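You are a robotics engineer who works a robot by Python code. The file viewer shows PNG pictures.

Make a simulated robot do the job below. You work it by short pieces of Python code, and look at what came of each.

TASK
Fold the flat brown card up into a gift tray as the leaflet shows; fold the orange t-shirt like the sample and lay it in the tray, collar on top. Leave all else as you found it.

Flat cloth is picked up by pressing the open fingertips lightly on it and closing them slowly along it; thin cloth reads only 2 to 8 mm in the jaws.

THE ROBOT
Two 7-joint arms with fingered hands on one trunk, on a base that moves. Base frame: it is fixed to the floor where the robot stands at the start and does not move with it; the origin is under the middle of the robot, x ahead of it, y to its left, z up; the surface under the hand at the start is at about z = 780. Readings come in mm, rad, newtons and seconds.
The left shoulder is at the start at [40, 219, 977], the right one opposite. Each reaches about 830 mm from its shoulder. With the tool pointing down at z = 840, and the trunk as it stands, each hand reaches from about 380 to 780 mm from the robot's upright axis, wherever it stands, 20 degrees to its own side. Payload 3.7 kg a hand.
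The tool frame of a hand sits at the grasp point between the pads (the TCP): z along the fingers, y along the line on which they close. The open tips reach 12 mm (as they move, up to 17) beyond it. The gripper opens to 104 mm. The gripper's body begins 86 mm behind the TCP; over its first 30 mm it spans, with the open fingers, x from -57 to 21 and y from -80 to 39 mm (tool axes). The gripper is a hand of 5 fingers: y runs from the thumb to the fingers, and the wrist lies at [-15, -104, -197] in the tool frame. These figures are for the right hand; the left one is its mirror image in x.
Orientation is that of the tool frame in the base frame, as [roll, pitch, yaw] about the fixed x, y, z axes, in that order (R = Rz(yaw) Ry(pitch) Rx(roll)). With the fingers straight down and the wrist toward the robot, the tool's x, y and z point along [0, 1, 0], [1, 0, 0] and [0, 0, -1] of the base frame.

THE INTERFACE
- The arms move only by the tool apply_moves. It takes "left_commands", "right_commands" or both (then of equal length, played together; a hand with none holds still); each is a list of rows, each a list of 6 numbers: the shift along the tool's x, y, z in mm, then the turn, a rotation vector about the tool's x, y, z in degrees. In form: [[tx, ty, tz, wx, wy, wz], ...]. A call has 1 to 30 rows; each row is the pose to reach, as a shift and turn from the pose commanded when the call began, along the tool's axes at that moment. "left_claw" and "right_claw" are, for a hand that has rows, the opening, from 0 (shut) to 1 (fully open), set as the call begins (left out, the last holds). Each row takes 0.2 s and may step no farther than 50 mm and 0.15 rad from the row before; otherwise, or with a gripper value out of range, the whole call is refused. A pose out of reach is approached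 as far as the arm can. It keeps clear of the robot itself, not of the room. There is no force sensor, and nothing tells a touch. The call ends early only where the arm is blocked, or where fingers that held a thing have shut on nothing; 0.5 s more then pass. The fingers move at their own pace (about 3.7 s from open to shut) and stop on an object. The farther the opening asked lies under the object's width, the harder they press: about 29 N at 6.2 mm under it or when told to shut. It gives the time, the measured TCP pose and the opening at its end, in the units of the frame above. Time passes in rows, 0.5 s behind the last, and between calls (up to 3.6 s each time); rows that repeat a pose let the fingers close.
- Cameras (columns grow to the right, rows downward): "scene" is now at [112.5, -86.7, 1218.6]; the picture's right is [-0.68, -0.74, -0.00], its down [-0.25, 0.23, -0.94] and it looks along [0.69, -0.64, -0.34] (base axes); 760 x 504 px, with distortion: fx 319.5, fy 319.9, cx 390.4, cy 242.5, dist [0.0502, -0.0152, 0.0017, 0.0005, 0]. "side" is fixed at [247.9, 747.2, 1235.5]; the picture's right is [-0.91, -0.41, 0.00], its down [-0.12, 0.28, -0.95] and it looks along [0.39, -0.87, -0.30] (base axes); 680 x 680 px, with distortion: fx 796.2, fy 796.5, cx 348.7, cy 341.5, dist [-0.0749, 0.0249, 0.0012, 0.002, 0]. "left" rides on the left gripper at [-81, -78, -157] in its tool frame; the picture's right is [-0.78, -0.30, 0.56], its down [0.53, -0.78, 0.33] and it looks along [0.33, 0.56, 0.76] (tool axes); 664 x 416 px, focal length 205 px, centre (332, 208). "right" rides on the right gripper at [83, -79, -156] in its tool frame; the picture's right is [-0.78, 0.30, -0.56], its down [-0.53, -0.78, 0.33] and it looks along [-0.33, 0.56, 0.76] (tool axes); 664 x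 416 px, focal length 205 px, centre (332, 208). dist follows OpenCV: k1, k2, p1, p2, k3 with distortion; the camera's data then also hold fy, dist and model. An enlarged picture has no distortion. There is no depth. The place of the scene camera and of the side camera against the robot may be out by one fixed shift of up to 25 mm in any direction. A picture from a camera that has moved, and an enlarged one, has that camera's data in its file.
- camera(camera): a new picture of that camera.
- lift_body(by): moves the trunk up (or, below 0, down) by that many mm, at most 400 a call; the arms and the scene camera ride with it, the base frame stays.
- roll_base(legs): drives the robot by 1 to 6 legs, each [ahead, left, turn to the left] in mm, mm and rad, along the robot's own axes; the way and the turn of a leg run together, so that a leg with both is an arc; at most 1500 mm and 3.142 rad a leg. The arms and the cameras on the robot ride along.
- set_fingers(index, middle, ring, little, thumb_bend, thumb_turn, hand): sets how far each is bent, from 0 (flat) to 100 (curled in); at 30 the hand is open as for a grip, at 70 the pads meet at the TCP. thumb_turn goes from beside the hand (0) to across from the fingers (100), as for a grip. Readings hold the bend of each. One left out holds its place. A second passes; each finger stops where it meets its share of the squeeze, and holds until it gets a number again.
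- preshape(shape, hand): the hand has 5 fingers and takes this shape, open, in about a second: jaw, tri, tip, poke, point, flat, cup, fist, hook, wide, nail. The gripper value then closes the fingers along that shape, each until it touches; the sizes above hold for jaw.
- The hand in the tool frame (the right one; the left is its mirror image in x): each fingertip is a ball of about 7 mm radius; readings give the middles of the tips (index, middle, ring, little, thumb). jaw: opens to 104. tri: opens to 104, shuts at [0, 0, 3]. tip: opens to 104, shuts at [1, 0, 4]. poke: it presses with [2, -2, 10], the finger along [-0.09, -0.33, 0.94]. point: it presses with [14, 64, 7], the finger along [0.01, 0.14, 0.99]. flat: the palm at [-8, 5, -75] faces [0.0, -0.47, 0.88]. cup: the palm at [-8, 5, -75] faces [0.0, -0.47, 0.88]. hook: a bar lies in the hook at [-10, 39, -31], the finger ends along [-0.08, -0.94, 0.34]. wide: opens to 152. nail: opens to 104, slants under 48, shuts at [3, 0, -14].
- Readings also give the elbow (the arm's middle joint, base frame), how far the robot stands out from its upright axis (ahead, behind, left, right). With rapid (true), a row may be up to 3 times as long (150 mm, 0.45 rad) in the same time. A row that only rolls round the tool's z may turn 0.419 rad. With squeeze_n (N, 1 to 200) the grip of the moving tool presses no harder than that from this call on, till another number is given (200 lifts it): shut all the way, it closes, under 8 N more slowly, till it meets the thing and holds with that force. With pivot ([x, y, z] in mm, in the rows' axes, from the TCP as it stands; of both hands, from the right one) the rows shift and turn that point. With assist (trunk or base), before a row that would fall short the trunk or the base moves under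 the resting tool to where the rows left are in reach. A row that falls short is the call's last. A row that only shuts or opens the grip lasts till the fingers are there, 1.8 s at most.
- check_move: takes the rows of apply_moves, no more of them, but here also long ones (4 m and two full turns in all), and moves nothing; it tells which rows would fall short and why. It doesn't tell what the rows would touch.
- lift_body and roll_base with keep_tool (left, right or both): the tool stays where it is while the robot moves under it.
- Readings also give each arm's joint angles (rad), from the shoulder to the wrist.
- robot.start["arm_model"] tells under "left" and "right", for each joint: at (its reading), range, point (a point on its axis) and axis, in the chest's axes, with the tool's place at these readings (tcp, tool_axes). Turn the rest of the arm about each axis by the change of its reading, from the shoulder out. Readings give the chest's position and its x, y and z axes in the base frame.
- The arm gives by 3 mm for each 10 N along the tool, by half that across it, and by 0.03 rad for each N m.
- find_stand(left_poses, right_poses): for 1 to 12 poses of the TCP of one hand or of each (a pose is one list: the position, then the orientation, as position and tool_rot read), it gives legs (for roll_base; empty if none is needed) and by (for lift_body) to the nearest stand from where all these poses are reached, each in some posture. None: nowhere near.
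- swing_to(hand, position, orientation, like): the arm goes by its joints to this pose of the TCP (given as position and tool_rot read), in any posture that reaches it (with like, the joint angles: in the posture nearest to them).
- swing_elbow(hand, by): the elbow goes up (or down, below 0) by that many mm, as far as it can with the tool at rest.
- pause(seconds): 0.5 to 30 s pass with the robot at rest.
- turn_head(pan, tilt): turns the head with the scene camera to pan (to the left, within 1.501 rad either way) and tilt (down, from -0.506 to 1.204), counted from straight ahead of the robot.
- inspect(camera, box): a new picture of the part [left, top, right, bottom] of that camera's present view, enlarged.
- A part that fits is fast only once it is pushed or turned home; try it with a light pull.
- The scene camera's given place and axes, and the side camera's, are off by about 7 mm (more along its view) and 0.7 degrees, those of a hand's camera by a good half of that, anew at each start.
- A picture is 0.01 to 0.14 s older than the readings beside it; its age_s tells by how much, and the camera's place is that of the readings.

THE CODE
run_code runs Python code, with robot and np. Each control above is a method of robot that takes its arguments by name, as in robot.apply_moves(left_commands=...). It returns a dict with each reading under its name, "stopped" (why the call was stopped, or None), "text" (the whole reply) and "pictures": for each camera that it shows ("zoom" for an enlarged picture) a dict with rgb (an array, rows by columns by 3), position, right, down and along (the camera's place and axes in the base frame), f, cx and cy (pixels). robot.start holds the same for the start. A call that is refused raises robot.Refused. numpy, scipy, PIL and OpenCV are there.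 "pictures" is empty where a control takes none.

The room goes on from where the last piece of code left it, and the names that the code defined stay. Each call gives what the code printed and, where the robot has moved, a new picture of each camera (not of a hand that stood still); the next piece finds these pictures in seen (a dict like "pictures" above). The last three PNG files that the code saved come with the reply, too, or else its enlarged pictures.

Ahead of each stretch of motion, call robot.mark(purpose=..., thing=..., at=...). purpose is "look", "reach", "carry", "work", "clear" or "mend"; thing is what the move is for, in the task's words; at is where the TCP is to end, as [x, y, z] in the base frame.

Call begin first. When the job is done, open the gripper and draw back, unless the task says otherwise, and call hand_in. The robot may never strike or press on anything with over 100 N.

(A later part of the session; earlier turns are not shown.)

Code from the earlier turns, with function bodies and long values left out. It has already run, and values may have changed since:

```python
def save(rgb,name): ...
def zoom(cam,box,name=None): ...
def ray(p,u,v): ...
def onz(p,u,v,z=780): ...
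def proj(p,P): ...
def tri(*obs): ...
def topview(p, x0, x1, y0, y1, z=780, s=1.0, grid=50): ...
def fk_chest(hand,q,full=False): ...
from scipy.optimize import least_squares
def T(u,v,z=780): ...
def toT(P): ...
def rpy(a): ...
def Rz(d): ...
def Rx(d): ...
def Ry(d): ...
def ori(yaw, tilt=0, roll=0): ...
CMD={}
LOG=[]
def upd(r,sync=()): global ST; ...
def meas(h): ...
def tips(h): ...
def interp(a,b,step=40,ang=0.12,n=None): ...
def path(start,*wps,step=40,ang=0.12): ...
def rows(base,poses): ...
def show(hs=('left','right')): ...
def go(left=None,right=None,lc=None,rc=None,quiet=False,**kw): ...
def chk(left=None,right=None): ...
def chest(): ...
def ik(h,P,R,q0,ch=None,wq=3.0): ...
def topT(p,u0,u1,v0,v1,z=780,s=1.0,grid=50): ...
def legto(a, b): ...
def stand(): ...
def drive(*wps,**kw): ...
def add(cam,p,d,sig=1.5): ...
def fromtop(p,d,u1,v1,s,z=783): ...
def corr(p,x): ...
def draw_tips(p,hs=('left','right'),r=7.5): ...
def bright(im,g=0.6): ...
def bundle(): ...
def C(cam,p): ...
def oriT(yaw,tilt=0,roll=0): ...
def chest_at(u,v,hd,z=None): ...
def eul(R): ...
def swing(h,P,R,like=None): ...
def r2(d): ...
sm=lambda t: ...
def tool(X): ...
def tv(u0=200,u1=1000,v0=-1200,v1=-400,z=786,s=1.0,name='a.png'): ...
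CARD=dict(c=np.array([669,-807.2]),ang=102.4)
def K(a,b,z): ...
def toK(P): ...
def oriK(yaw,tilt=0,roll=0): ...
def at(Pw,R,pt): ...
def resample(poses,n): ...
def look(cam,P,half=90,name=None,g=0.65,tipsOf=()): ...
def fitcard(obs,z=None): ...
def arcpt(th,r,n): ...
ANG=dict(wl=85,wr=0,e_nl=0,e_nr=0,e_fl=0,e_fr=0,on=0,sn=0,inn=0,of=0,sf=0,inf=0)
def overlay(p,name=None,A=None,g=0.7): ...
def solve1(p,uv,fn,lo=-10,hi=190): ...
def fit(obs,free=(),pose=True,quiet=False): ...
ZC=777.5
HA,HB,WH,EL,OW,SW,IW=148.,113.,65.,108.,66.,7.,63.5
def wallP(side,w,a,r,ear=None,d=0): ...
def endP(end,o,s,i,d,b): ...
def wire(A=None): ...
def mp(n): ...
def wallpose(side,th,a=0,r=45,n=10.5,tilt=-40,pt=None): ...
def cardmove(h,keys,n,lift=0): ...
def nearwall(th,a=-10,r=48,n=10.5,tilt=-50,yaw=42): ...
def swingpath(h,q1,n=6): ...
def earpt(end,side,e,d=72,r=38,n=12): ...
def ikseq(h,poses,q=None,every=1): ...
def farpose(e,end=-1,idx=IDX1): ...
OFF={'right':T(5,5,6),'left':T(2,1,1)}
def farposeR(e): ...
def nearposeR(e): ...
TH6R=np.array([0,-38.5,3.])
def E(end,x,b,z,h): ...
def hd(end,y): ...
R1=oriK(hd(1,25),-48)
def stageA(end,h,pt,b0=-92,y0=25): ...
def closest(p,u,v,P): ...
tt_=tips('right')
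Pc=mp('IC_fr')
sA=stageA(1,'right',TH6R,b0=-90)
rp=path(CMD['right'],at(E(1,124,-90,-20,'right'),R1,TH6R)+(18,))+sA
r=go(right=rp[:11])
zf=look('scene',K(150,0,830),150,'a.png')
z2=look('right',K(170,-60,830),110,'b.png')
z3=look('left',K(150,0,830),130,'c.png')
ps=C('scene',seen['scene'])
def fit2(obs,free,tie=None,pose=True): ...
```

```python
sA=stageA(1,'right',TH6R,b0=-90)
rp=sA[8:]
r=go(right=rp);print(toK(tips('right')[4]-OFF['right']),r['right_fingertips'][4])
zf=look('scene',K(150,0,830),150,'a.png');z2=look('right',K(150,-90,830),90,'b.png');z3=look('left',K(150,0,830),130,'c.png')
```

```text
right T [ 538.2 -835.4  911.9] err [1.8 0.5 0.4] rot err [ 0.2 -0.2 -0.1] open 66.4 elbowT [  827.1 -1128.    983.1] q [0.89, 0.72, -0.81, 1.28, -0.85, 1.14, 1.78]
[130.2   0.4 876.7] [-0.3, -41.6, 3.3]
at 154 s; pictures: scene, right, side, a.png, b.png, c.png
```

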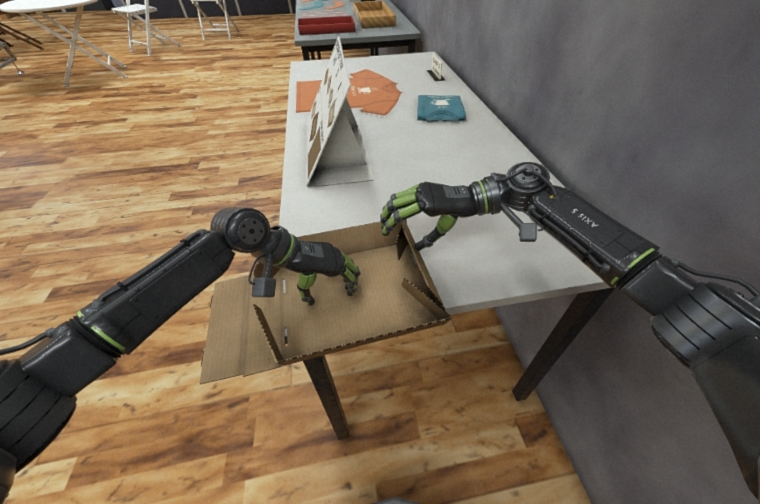

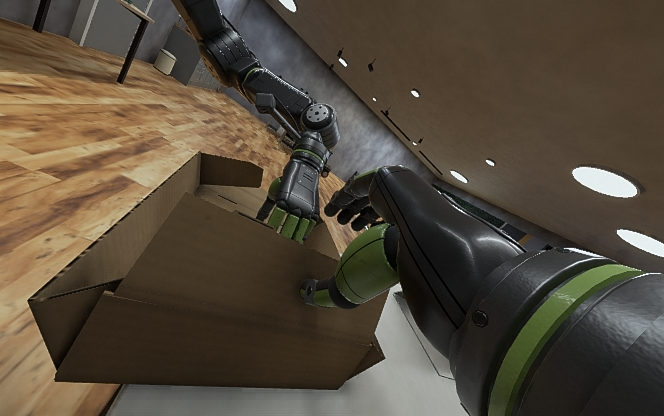

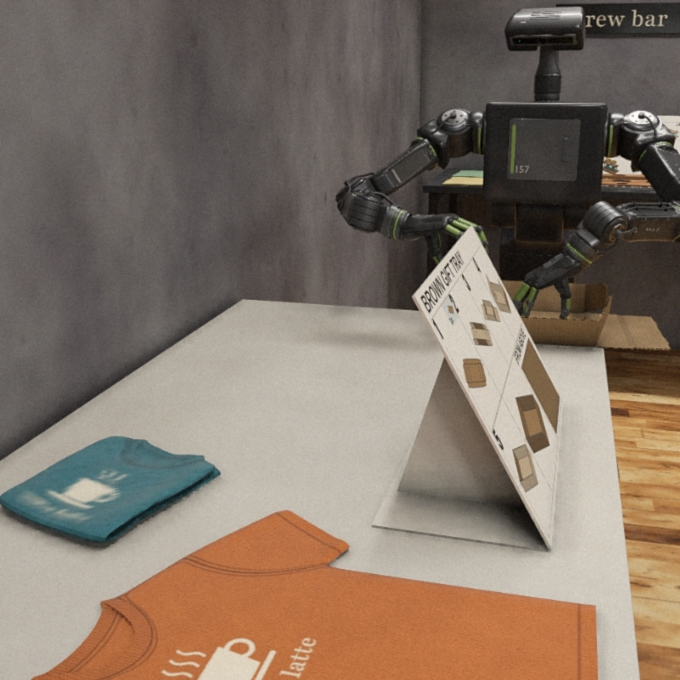

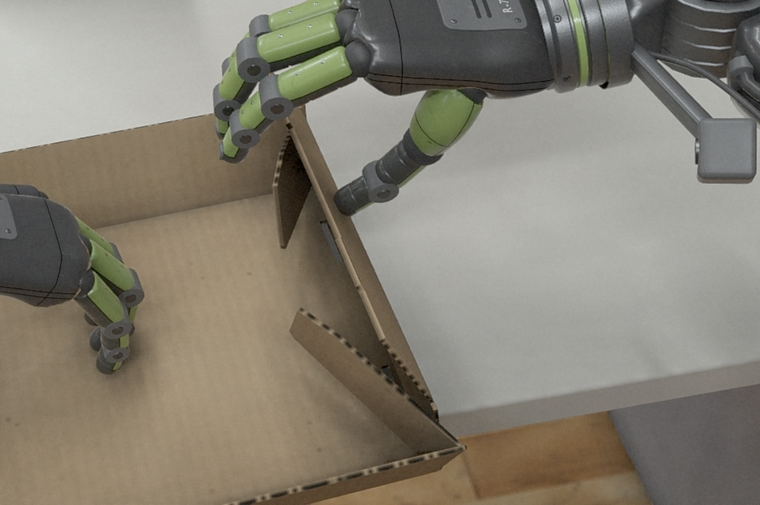

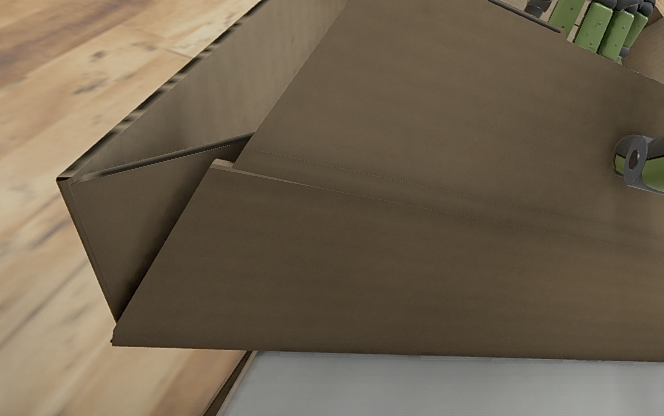

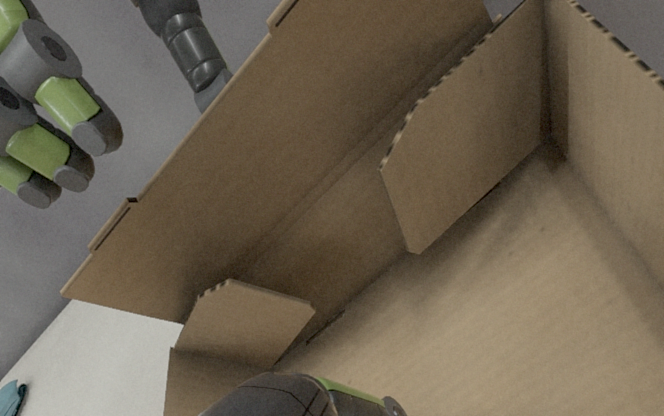

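```python
ps=C('scene',seen['scene']);ANG.update(of=100,sf=12,inf=12,e_fl=120,e_fr=120)
zl_=look('scene',K(-150,0,800),150,'b.png')
fit2([(zf,'WC_fr',463,447),(zf,'BC_fr',443,467),(zf,'OC_fr',437,416),(zf,'IC_fr',381,339),(zf,'ET_fr',301,309),(zf,'EB_fr',291,330),(zf,'EB_fl',283,247),(ps,'IC_nr',200,383),(ps,'S_nr',285.5,336),(ps,'S_nl',284.5,287),(ps,'WC_nr',279,363),(z3,'IC_fl',62,292),(z3,'ET_fl',230,280)],['wl','wr','e_fl','e_fr','of','sf'],{'inf':'sf'})
overlay(zf,'a.png');print(toK(tips('right')[4]-OFF['right']))
```

```text
card [ 430.7 -854.3] 3.6 {'wl': 65.2, 'wr': 68.5, 'e_fl': 115.5, 'e_fr': 122.3, 'of': 96.1, 'sf': 11.4} res [2.  4.9 4.6 0.9 1.3 4.  1.4 1.9 2.3 2.8 5.2 4.8 1.5]
[133.5   0.3 876.7]
at 154 s; pictures: b.png, a.png
```

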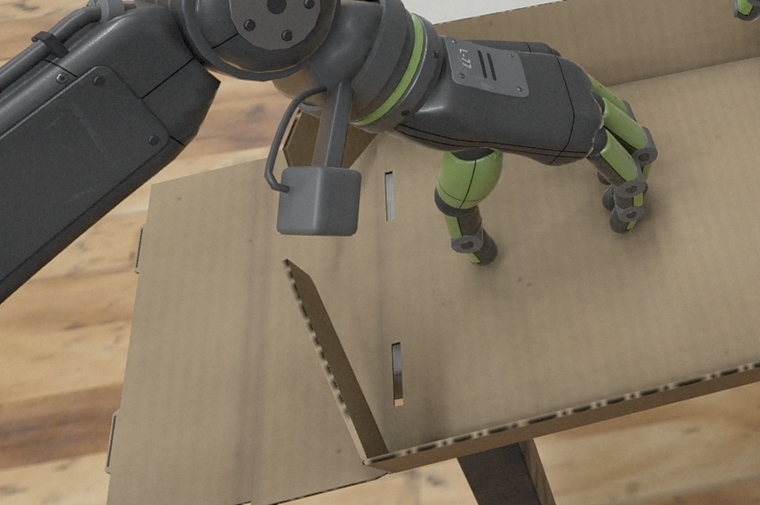

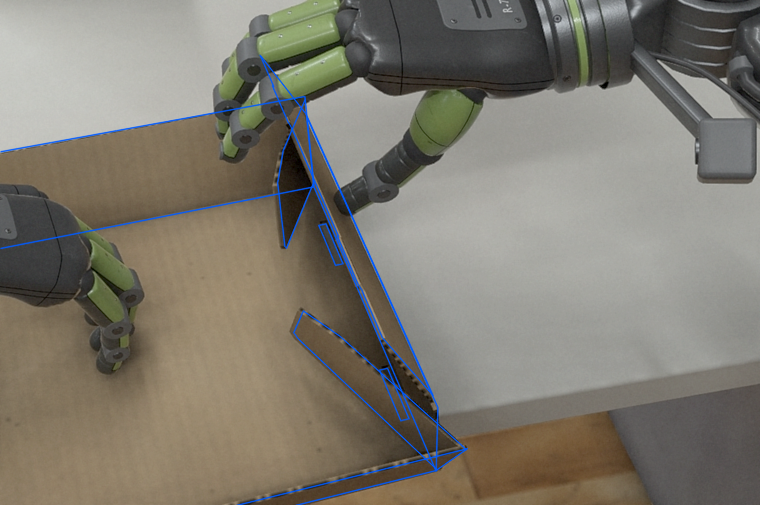

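```python
def dirv(a): a=np.radians(a);return np.array([np.cos(a),np.sin(a)])
def panelpt(th,psi,l,n=11.5):
    return OW*dirv(th)+SW*dirv(th+psi/2)+l*dirv(th+psi)+n*dirv(th+psi-90)
def tp(end,h,pt,th,psi,l,tilt,y=8,n=11.5,b=0):
    x,z_=panelpt(th,psi,l,n);return at(E(end,x,b,z_,h),oriK(hd(end,y),tilt),pt)
rp=path(CMD['right'],tp(1,'right',TH6R,80,12,38,-33,n=12.5)+(10,),tp(1,'right',TH6R,76,10,50,-22,n=13)+(10,))
arc=[tp(1,'right',TH6R,th,ps_,l,tl,n=9.5) for th,ps_,l,tl in[(80,16,50,-21),(82,28,49,-20),(83,40,48,-19),(83,52,48,-18),(84,64,48,-17)]]
chk(right=rp+arc)
robot.mark(purpose='work',thing="brown card's right inner wall",at=arc[-1][0].tolist())
r=go(right=rp+arc);print(toK(tips('right')[4]-OFF['right'])-[HA,0,ZC],r['right_fingertips'][4])
zf=look('scene',K(130,0,830),130,'a.png');z2=look('right',K(130,-70,830),90,'b.png');z3=look('left',K(150,0,830),130,'c.png')
```

```text
right every row is in reach
right fingertips at the last pose, as now bent (base frame): [[610.0, -750.0, 909.0], [607.0, -733.0, 910.0], [607.0, -716.0, 914.0], [607.0, -702.0, 926.0], [684.0, -737.0, 888.0]]
right T [ 515.9 -836.2  904.7] err [1.1 1.  1.7] rot err [0.1 0.1 0.2] open 61.3 elbowT [  812.2 -1091.1  1029.1] q [1.14, 0.67, -1.05, 1.34, -1.18, 1.17, 2.1]
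[-29.7   1.2 106.7] [-0.5, -39.5, 3.1]
at 156 s; pictures: scene, right, side, a.png, b.png, c.png
```

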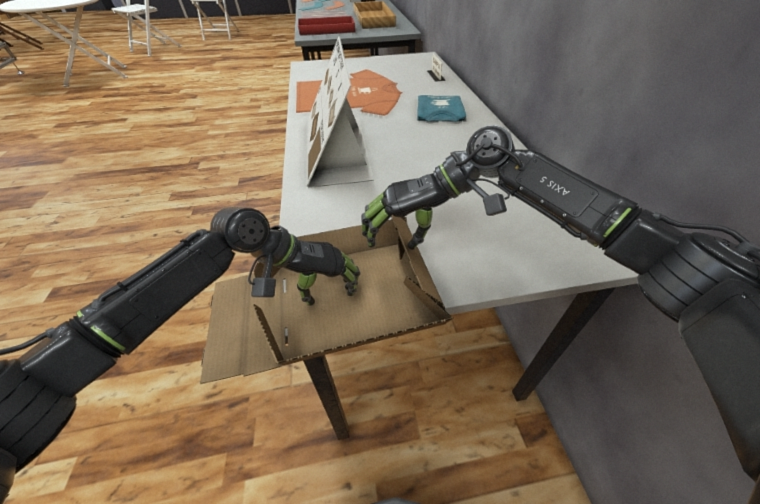

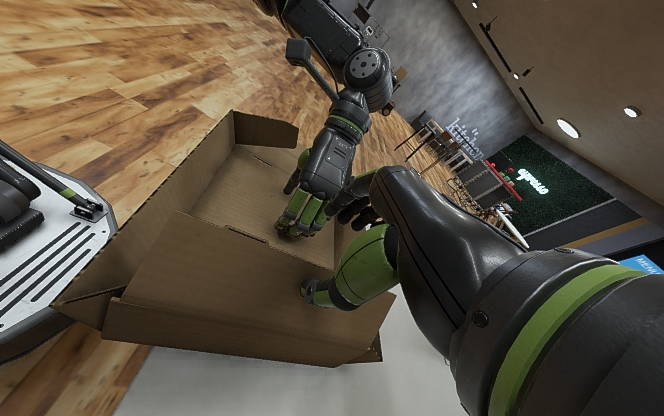

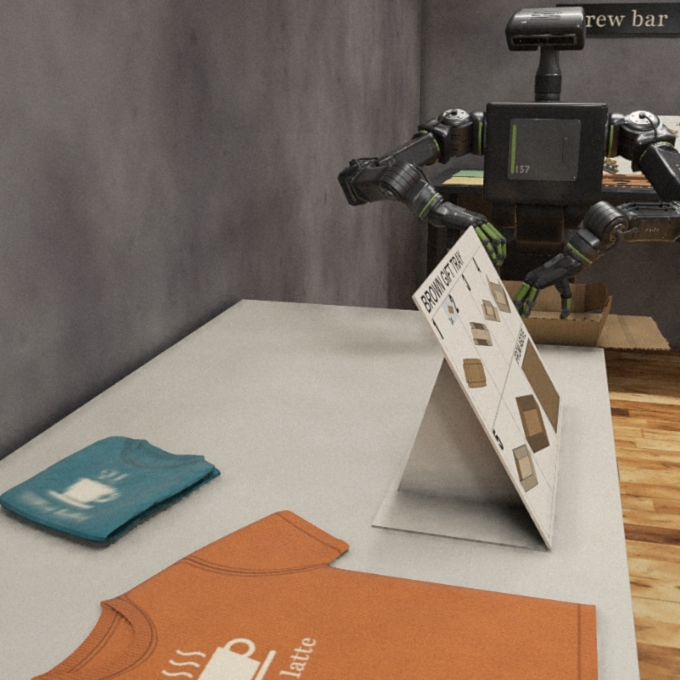

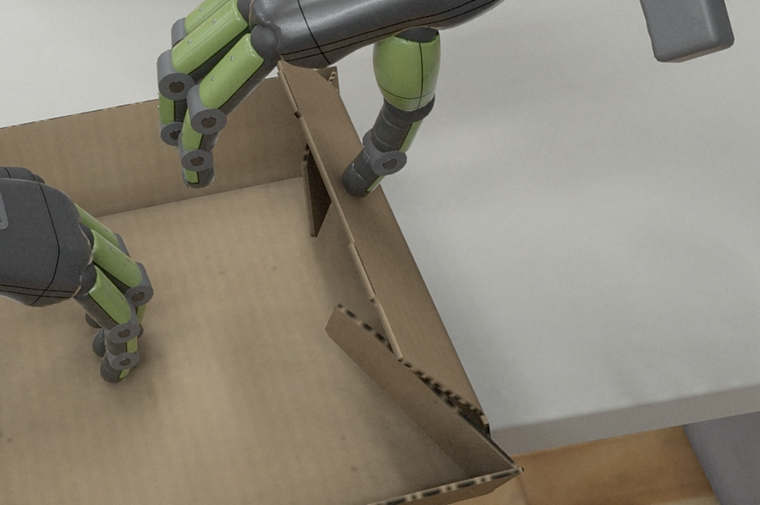

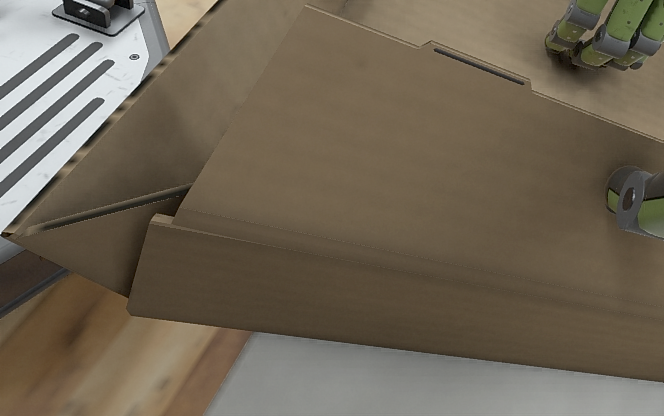

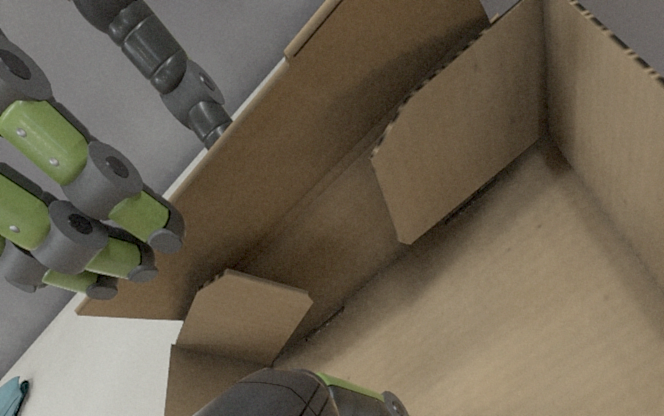

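```python
ps=C('scene',seen['scene']);ANG.update(sf=20,inf=20)
fit2([(zf,'WC_fr',522,469),(zf,'OC_fr',490,432),(zf,'IC_fr',400,359),(zf,'ET_fr',338,305),(zf,'EB_fr',326,331),(zf,'EB_fl',314,236),(zf,'WC_fl',338,67),(zf,'IC_fl',278,63),(ps,'IC_nr',200,383),(ps,'S_nr',285.5,336),(ps,'S_nl',284.5,287),(ps,'WC_nr',279,363),(z3,'IC_fl',76,314),(z3,'ET_fl',227,269)],['wl','wr','e_fl','e_fr','of','sf'],{'inf':'sf'})
overlay(zf,'a.png')
def shiftcam(p,h): q=dict(p);q['position']=p['position']-OFF[h];return q
overlay(shiftcam(z2,'right'),'b.png');print(toK(tips('right')[4]-OFF['right'])-[HA,0,ZC])
```

```text
card [ 430.  -855.7] 3.3 {'wl': 63.6, 'wr': 68.8, 'e_fl': 114.5, 'e_fr': 120.2, 'of': 94.1, 'sf': 18.4} res [ 1.3  3.9  0.9  1.7  4.1  2.3  0.3 15.   2.4  2.   2.7  6.2  1.   2.5]
[-29.    3.2 106.7]
at 156 s; pictures: a.png, b.png
```

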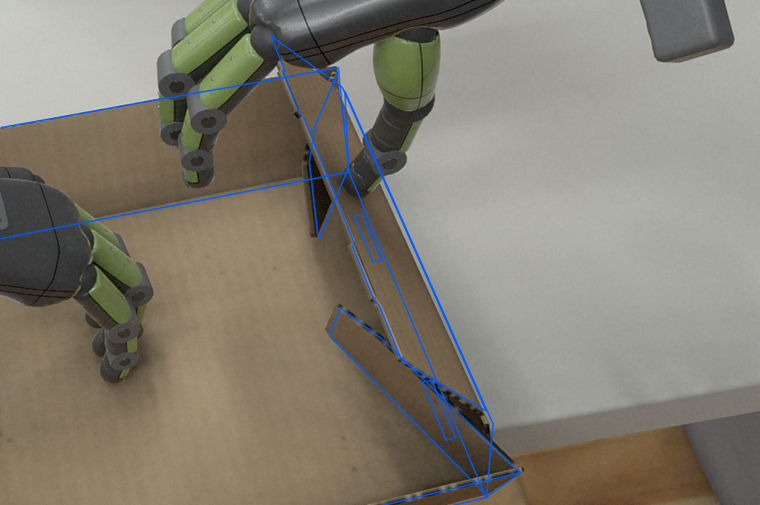

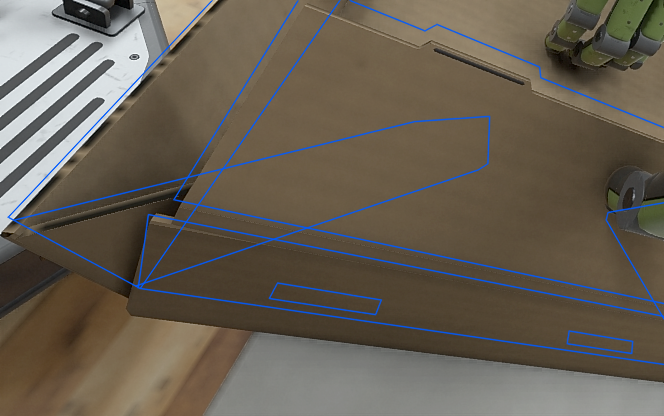

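```python
arc=[tp(1,'right',TH6R,th,ps_,l,tl,n=10) for th,ps_,l,tl in[(85,70,48,-16),(85,79,48,-15),(85,87,48,-14),(85,95,48,-13)]]
r=go(right=arc);print(toK(tips('right')[4]-OFF['right'])-[HA,0,ZC],r['right_fingertips'][4])
zf=look('scene',K(130,0,830),130,'a.png');z2=look('right',K(130,-70,830),90,'b.png');z3=look('left',K(150,0,830),130,'c.png')
```

```text
right T [ 497.2 -838.6  880.2] err [-0.9  1.3  4.2] rot err [ 0.4 -0.3  0.1] open 61.7 elbowT [  801.  -1084.2  1026. ] q [1.14, 0.63, -1.11, 1.36, -1.26, 1.13, 2.17]
[-49.4   1.6  85.7] [0.0, -36.8, 3.1]
at 158 s; pictures: scene, right, side, a.png, b.png, c.png
```

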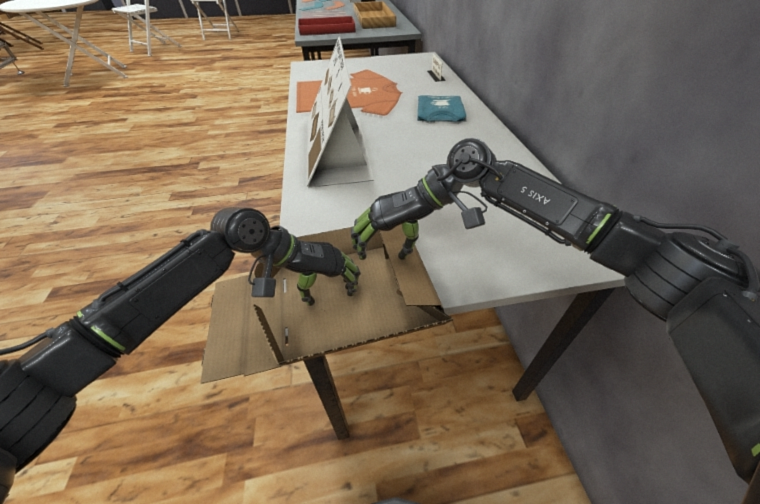

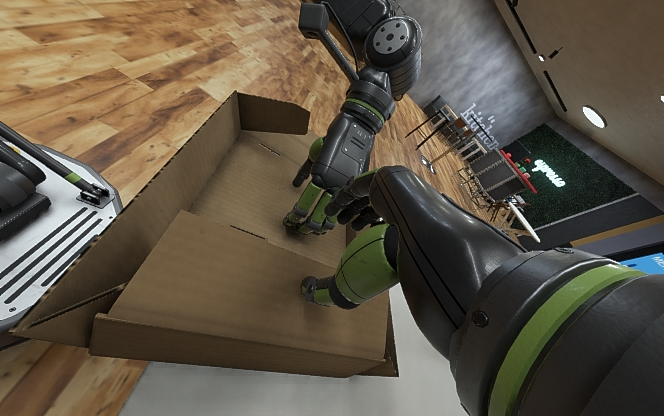

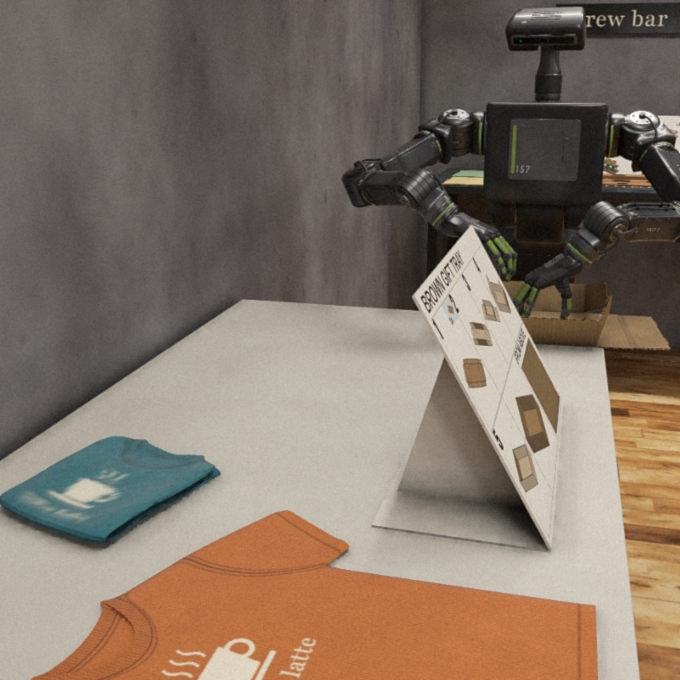

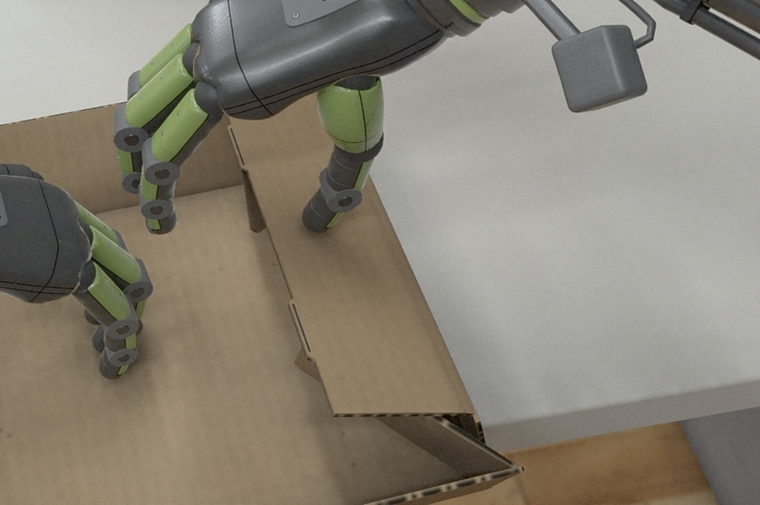

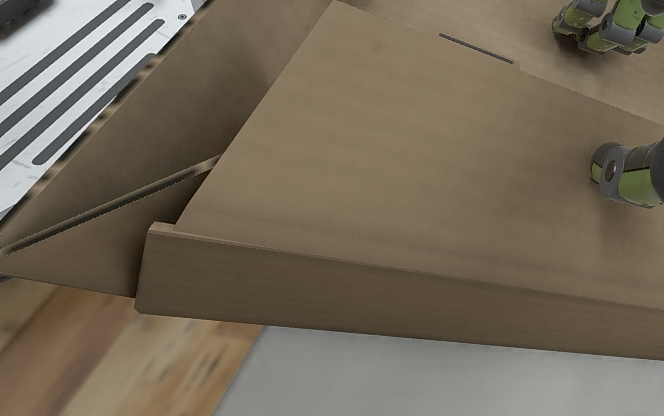

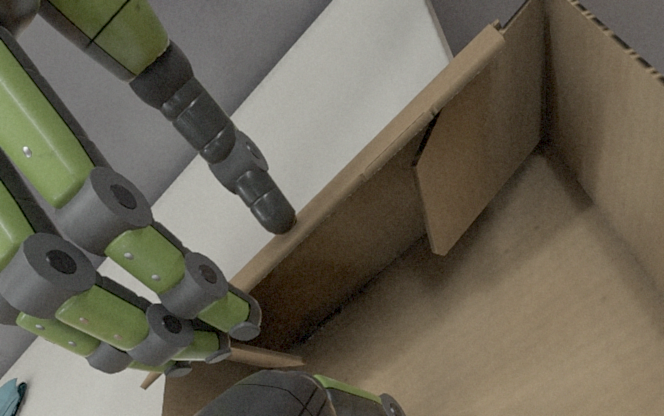

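```python
ps=C('scene',seen['scene']);ANG.update(sf=30,inf=30,e_fl=128,e_fr=130)
fit2([(zf,'WC_fr',523,469),(zf,'OC_fr',481,425),(zf,'IC_fr',333,414),(zf,'TB_fr',300,330),(zf,'EB_fr',296,362),(zf,'EB_fl',256,231),(ps,'WC_fl',403,217),(ps,'IC_nr',201,383),(ps,'S_nr',286,336.5),(ps,'S_nl',285,287),(ps,'WC_nr',279,364),(ps,'WC_fl',403,217)][:6]+[(ps,'IC_nr',201,383),(ps,'S_nr',286,336.5),(ps,'S_nl',285,287),(ps,'WC_nr',279,364),(z3,'IC_fl',142,386)],['wr','e_fl','e_fr','of','sf'],{'inf':'sf'})
overlay(zf,'a.png');overlay(shiftcam(z3,'left'),'b.png');print(toK(tips('right')[4]-OFF['right'])-[HA,0,ZC],[toK(mp(n))-[HA,0,ZC] for n in('IC_fr','EC_fr','EC_fl','OC_fr')])
```

```text
card [ 430.6 -855.9] 3.4 {'wr': 67.1, 'e_fl': 133.8, 'e_fr': 132.5, 'of': 99.4, 'sf': 32.5} res [0.8 1.2 1.3 0.7 4.2 0.5 2.9 2.1 2.5 4.4 3.2]
[-50.    1.5  85.7] [array([ -76.7, -107.5,   87.4]), array([-56.7, -78.5,  77.6]), array([-58.1,  84.4,  78.9]), array([ -10.8, -113.5,   65.1])]
at 158 s; pictures: a.png, b.png
```

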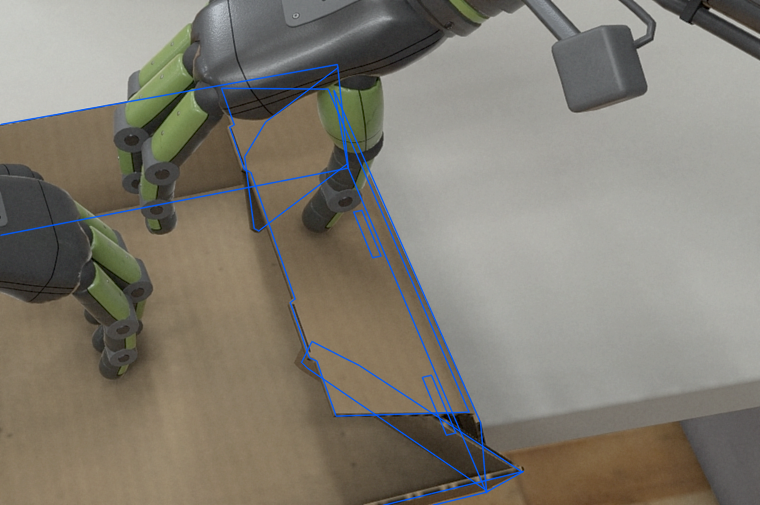

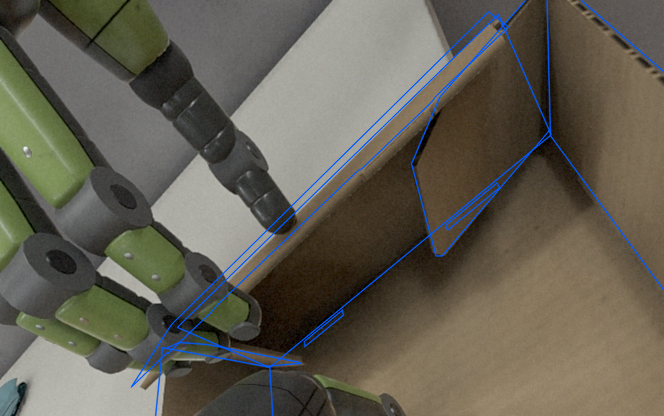

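```python
back=[tp(1,'right',TH6R,th,ps_,l,tl,n=11) for th,ps_,l,tl in[(90,70,44,-16),(90,50,42,-20),(86,32,42,-26),(74,26,40,-32),(60,25,38,-38),(46,24,36,-43)]]
R2=oriK(hd(1,8),-50);ID6R=np.array([-2,38,4.3])
back+=path(back[-1],at(E(1,125,0,90,'right'),R2,TH6R)+(25,),at(E(1,160,0,70,'right'),R2,TH6R)+(22,),at(E(1,160,0,45,'right'),R2,TH6R)+(15,))
print([np.round(toK(P+R@ID6R-OFF['right'])-[HA,0,ZC]).tolist() for P,R in back[5:]]);chk(right=back)
robot.mark(purpose='mend',thing="brown card's right end wall",at=back[-1][0].tolist())
r=go(right=back)
zf=look('scene',K(150,0,830),150,'a.png');z2=look('right',K(170,-70,830),110,'b.png');z3=look('left',K(150,0,830),130,'c.png')
```

```text
[[16.0, 10.0, 135.0], [36.0, 10.0, 139.0], [56.0, 9.0, 143.0], [76.0, 9.0, 148.0], [93.0, 9.0, 138.0], [111.0, 9.0, 128.0], [111.0, 9.0, 115.0], [111.0, 9.0, 103.0]]
right right hand would fall short: row 11, 12, 13 (row 11: joint 4 at its end (1 is at the shoulder); short by 12.0 mm and 0.0 rad; the last pose is in reach with the trunk moved by -50.0 mm; with assist the robot looks for a place from which the rows are in reach)
right fingertips at the last pose, as now bent (base frame): [[820.0, -707.0, 886.0], [818.0, -690.0, 887.0], [820.0, -673.0, 889.0], [827.0, -658.0, 898.0], [869.0, -696.0, 829.0]]
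right T [ 711.7 -830.   889.9] err [-8.  -1.3 30. ] rot err [-0.2  0.1  0.1] open 62.2 elbowT [  776.1 -1063.6  1036.9] q [1.2, 0.52, -0.75, 0.02, -0.83, 1.98, 1.21]
at 161 s; pictures: scene, right, side, a.png, b.png, c.png
```

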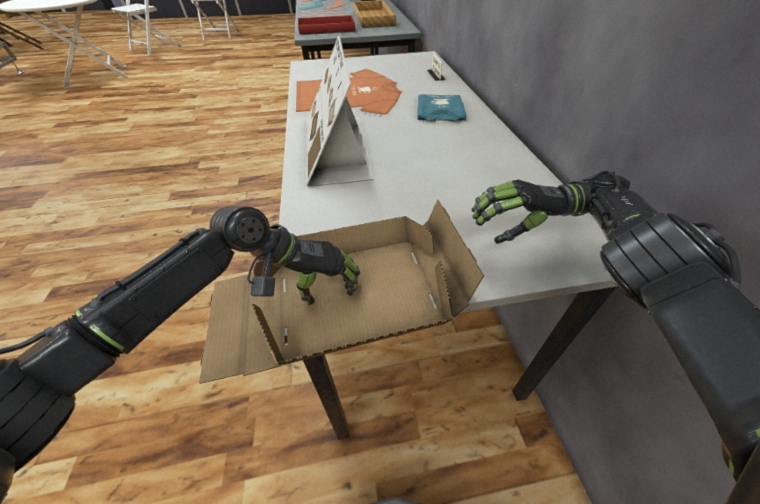

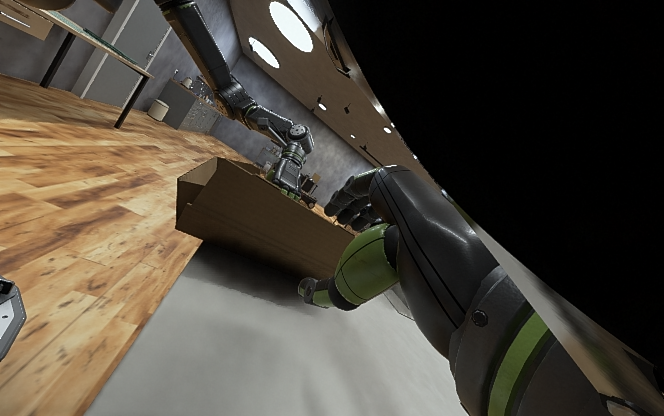

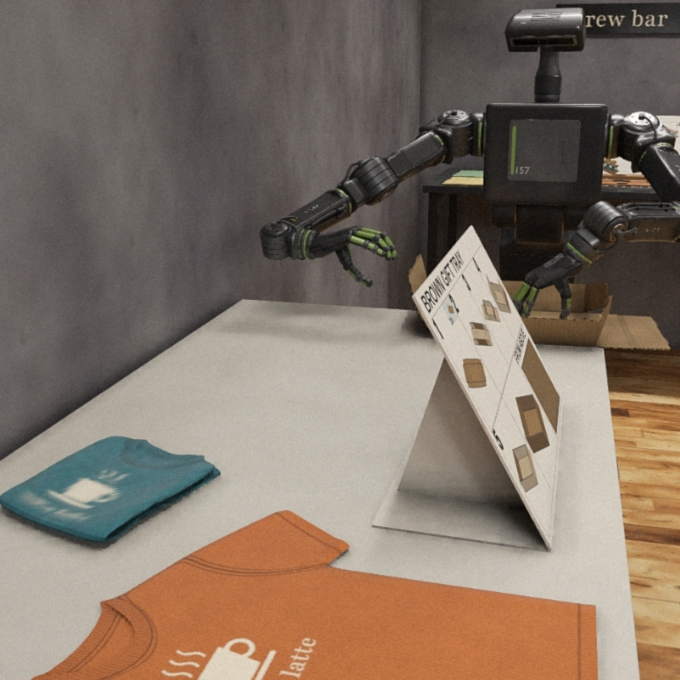

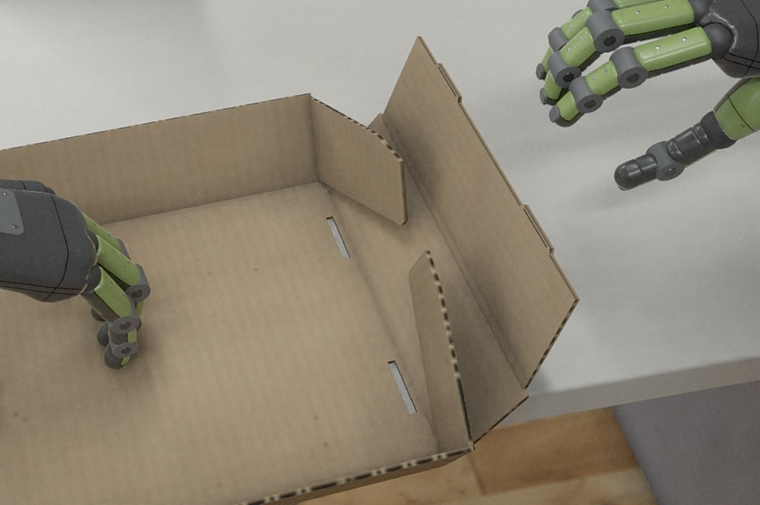

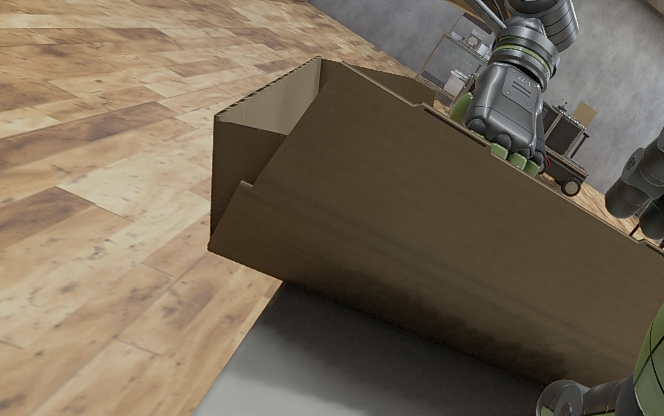

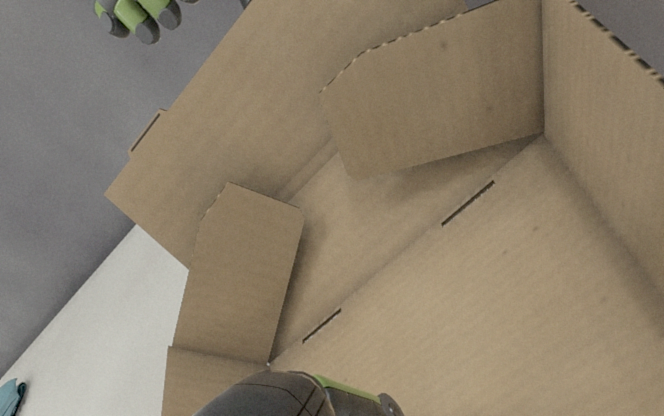

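```python
print(LOG[-1][:400]);print(LOG[-1][-400:])
ps=C('scene',seen['scene']);ANG.update(of=52,sf=12,inf=12,e_fl=78,e_fr=82)
fit2([(zf,'WC_fr',472,447),(zf,'OC_fr',528,398),(zf,'IC_fr',577,300),(zf,'IC_fl',419,37),(zf,'OC_fl',381,113),(zf,'S_fr',402,387),(zf,'S_fl',338,238),(zf,'WC_fl',310,95),(zf,'ET_fr',428,251),(zf,'ET_fl',401,158),(ps,'IC_nr',200,383),(ps,'S_nr',285.5,336.5),(ps,'S_nl',284.5,287),(ps,'WC_nr',279,364)],['wl','wr','e_fl','e_fr','of','sf'],{'inf':'sf'})
print([toK(mp(n))-[HA,0,ZC] for n in('IC_fr','EC_fr','EC_fl','OC_fr')]);print([toK(t-OFF['right'])-[HA,0,ZC] for t in tips('right')])
print(robot.check_move(right_commands=[[0,0,0,0,0,0]])['text']);print(tips('right'))
```

```text
clock: 161.1
left_position: [519.6, -780.9, 793.9]
left_tool_rot: [-3.129, 0.0, 1.873]
left_opening: 61.9
left_shape: jaw
left_bend: [46.0, 46.0, 46.0, 45.0, 46.0, 99.0]
left_fingertips: [[-6.0, 38.1, 3.8], [11.1, 38.3, 4.0], [27.9, 39.1, -0.1], [43.2, 41.5, -12.1], [-0.2, -39.2, 3.3]]
left_joint angles: [1.04, 0.408, -1.133, 1.342, 1.449, -1.14, -0.709]
left_elbow: [258.0, -1045.0, 982.1]
right_p
he shoulder); short by 12.0 mm and 0.0 rad)
right joints allow a turn about the tool's z of: [0.0, 0.0]
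trunk travel left (down, up): [-365.0, 107.0]
robot x, y, heading: [635.9, -1287.3, 1.747]
stands out: [600.0, 370.0, 400.0, 560.0]
chest position: [633.3, -1284.2, 1125.2]
chest axes: [[-0.1705, 0.9854, -0.0018], [-0.9854, -0.1705, 0.0007], [0.0004, 0.0019, 1.0]]
head pan, tilt: [-0.199, 0.798]
card [ 431.1 -855. ] 3.9 {'wl': 64.5, 'wr': 66.5, 'e_fl': 77.5, 'e_fr': 83.3, 'of': 51.4, 'sf': 13.2} res [2.2 1.2 0.7 1.3 1.9 1.1 1.4 1.7 0.7 0.2 2.4 2.8 3.3 3.8]
[array([  57.6, -107.5,  120. ]), array([  9.9, -59.7,  86.5]), array([18.2, 63.9, 87.6]), array([  41.2, -113.5,   51.6])]
[array([101. ,  -2.8, 133.5]), array([103.1,  13.6, 134. ]), array([108.3,  30.6, 136.7]), array([117.9,  42.7, 145.1]), array([151.8,  -4.3,  74.2])]
every row is in reach
right fingertips at the last pose, as now bent (base frame): [[811.0, -710.0, 917.0], [809.0, -693.0, 918.0], [811.0, -676.0, 920.0], [817.0, -661.0, 929.0], [861.0, -700.0, 859.0]]
[[ 811.9 -709.6  917. ]
 [ 810.2 -693.1  917.5]
 [ 811.4 -675.4  920.2]
 [ 817.9 -661.4  928.6]
 [ 861.8 -699.3  857.7]]
at 161 s; pictures: scene, side
```

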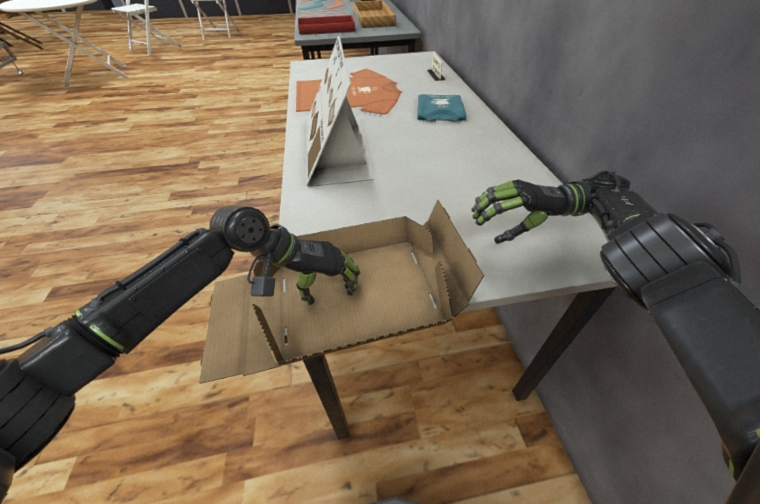

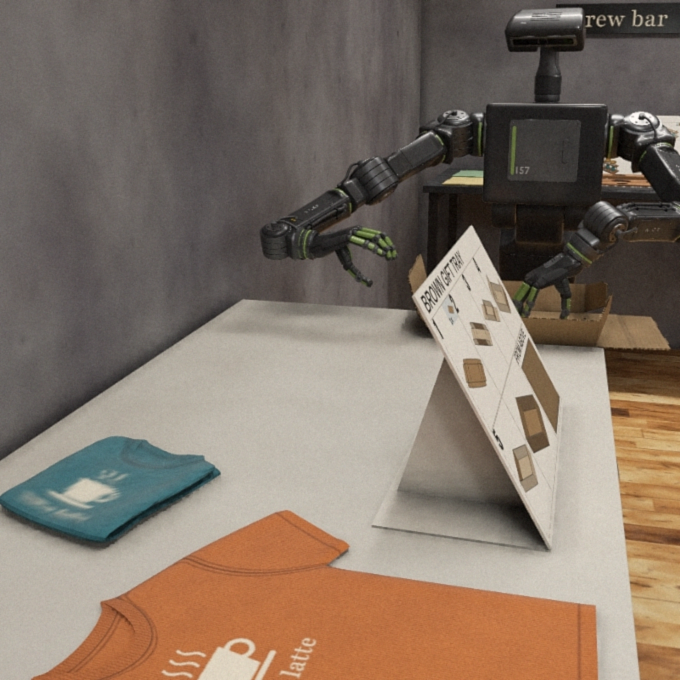

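```python
CMD['right']=meas('right')
def reach_ok(h,s):
    for i in range(1):
        t=s if len(s)<=30 else [s[int(round(i))] for i in np.linspace(0,len(s)-1,30)]
        txt=robot.check_move(**{h+'_commands':rows(CMD[h],t)})['text']
        if 'every row is in reach' not in txt: print(h,txt[:400]);return False
    return True
_go=go
def go(left=None,right=None,force=False,**kw):
    if not force:
        for h,s in(('left',left),('right',right)):
            if s and not reach_ok(h,s): raise RuntimeError('not in reach; nothing moved')
    r=_go(left,right,**kw)
    if 'short by' in r['text']:
        print('FELL SHORT',[l for l in r['text'].split('\n') if 'short' in l])
    return r
THL=np.array([-0.3,-59.5,2.2])
Rw=oriK(86,-22);Pw,_=at(K(-70,47,ZC+8.5)+OFF['left'],Rw,THL)
P0,R0_=CMD['left']
lp=path(CMD['left'],(P0+[0,0,20],None,12),(P0+[0,0,85]+T(0,20,0),oriK(30,-6),30),(Pw+[0,0,60],Rw,30),(Pw+[0,0,14],None,16),(Pw+[0,0,2],None,6),(Pw+[0,0,-6],None,4))
x,z_=panelpt(51,26,48,24)
rp=path(CMD['right'],at(E(1,x+12,25,z_+8,'right'),oriK(hd(1,20),-50),ID6R)+(15,),at(E(1,x,30,z_,'right'),oriK(hd(1,24),-50),ID6R)+(12,))
print([np.round(toK(Pw+Rw@t-OFF['left'])-[0,0,ZC]).tolist() for t in np.array([[-6.6,58.3,2.3],[11,58.6,3.4],[28,59.7,0],[43,57,-19]])])
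robot.mark(purpose='reach',thing="brown card's far side wall",at=lp[-1][0].tolist())
r=go(lp,rp,lc=1.0);print(r['left_fingertips']);print([toK(t-OFF['left'])-[0,0,ZC] for t in tips('left')])
zf=look('scene',K(40,40,810),200);overlay(zf,'a.png')
```

```text
[[-56.0, 156.0, 53.0], [-74.0, 157.0, 52.0], [-91.0, 158.0, 55.0], [-106.0, 150.0, 72.0]]
left T [ 359.3 -759.   813. ] err [-0.6 -1.5  4.7] rot err [ 0.3 -0.2  0.2] open 99.3 elbowT [  107.1 -1103.7   927.2] q [0.82, 0.32, -1.07, 1.56, -0.02, -1.17, 1.11]
right T [ 684.2 -815.2  856.1] err [-0.4 -1.1 -0. ] rot err [ 0.  -0.2  0.1] open 62.2 elbowT [  841.6 -1161.9   962. ] q [0.72, 0.77, -0.61, 0.88, -0.64, 1.34, 1.42]
[[-6.0, 58.9, 3.8], [10.9, 59.9, 3.8], [27.7, 60.2, 0.7], [43.3, 57.3, -19.4], [0.1, -58.1, 2.0]]
[array([-57.1, 155.3,  49.8]), array([-73.9, 157.5,  50.1]), array([-90.8, 157.8,  53. ]), array([-107.1,  148.9,   70.6]), array([-71.2,  46.6,   8.2])]
at 166 s; pictures: scene, right, left, side, a.png
```

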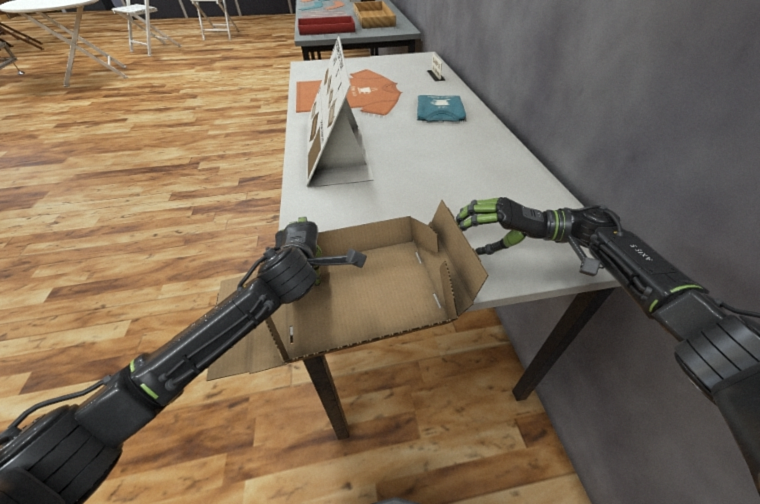

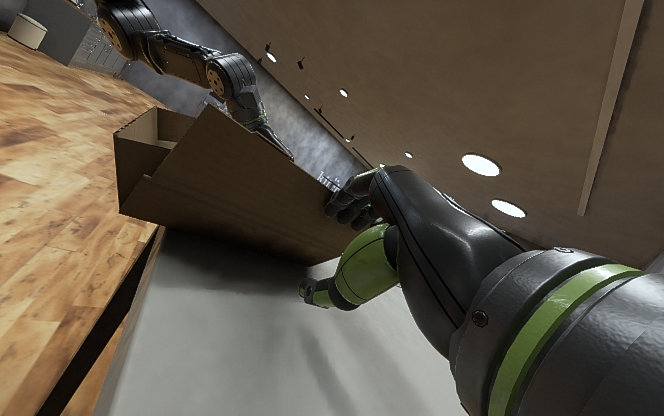

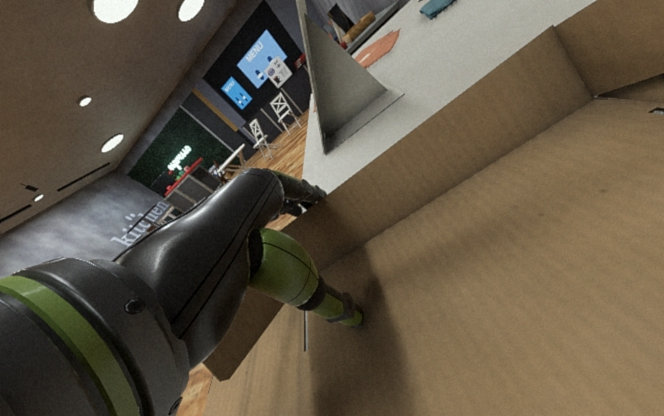

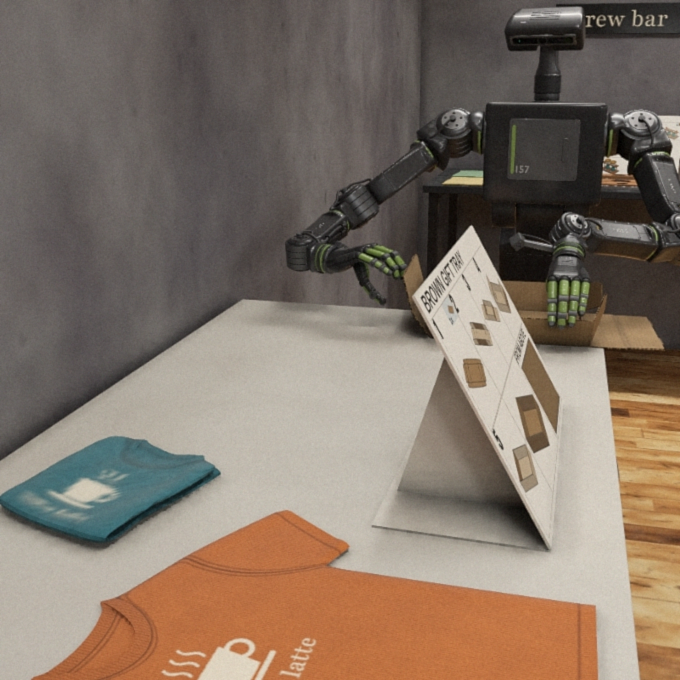

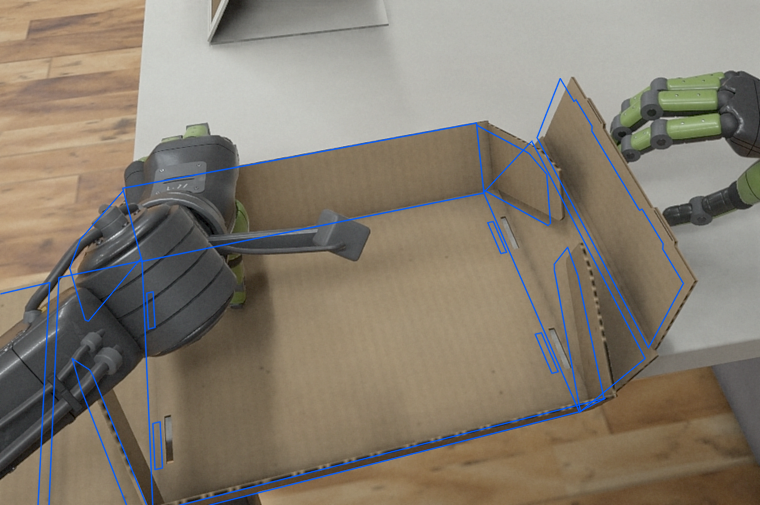

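```python
robot.mark(purpose='work',thing="brown card's far side wall",at=CMD['left'][0].tolist())
r=upd(robot.set_fingers(hand='left',index=52,middle=53,ring=54));print(r['left_fingertips'],r['left_bend']);show(['left'])
print([toK(t-OFF['left'])-[0,0,ZC] for t in tips('left')])
zf=look('scene',K(60,20,810),170,'a.png');z3=look('left',K(120,80,810),110,'b.png')
```

```text
[[-7.7, 48.0, 7.5], [11.0, 24.6, 2.4], [26.7, 26.1, 0.0], [44.1, 56.8, -19.3], [0.1, -60.4, 1.4]] [36.0, 57.0, 56.0, 30.0, 33.0, 98.0]
left T [ 359.5 -759.2  812.6] err [-0.3 -1.7  4.3] rot err [ 0.6 -0.2  0.2] open 93.2 elbowT [  107.5 -1102.8   927. ] q [0.83, 0.32, -1.07, 1.56, -0.02, -1.17, 1.1]
[array([-55.8, 146.3,  41.7]), array([-76.2, 124.1,  37.8]), array([-91.8, 125.8,  40.5]), array([-107.7,  148.6,   69.7]), array([-71.1,  44. ,   7.8])]
at 167 s; pictures: scene, left, side, a.png, b.png
```

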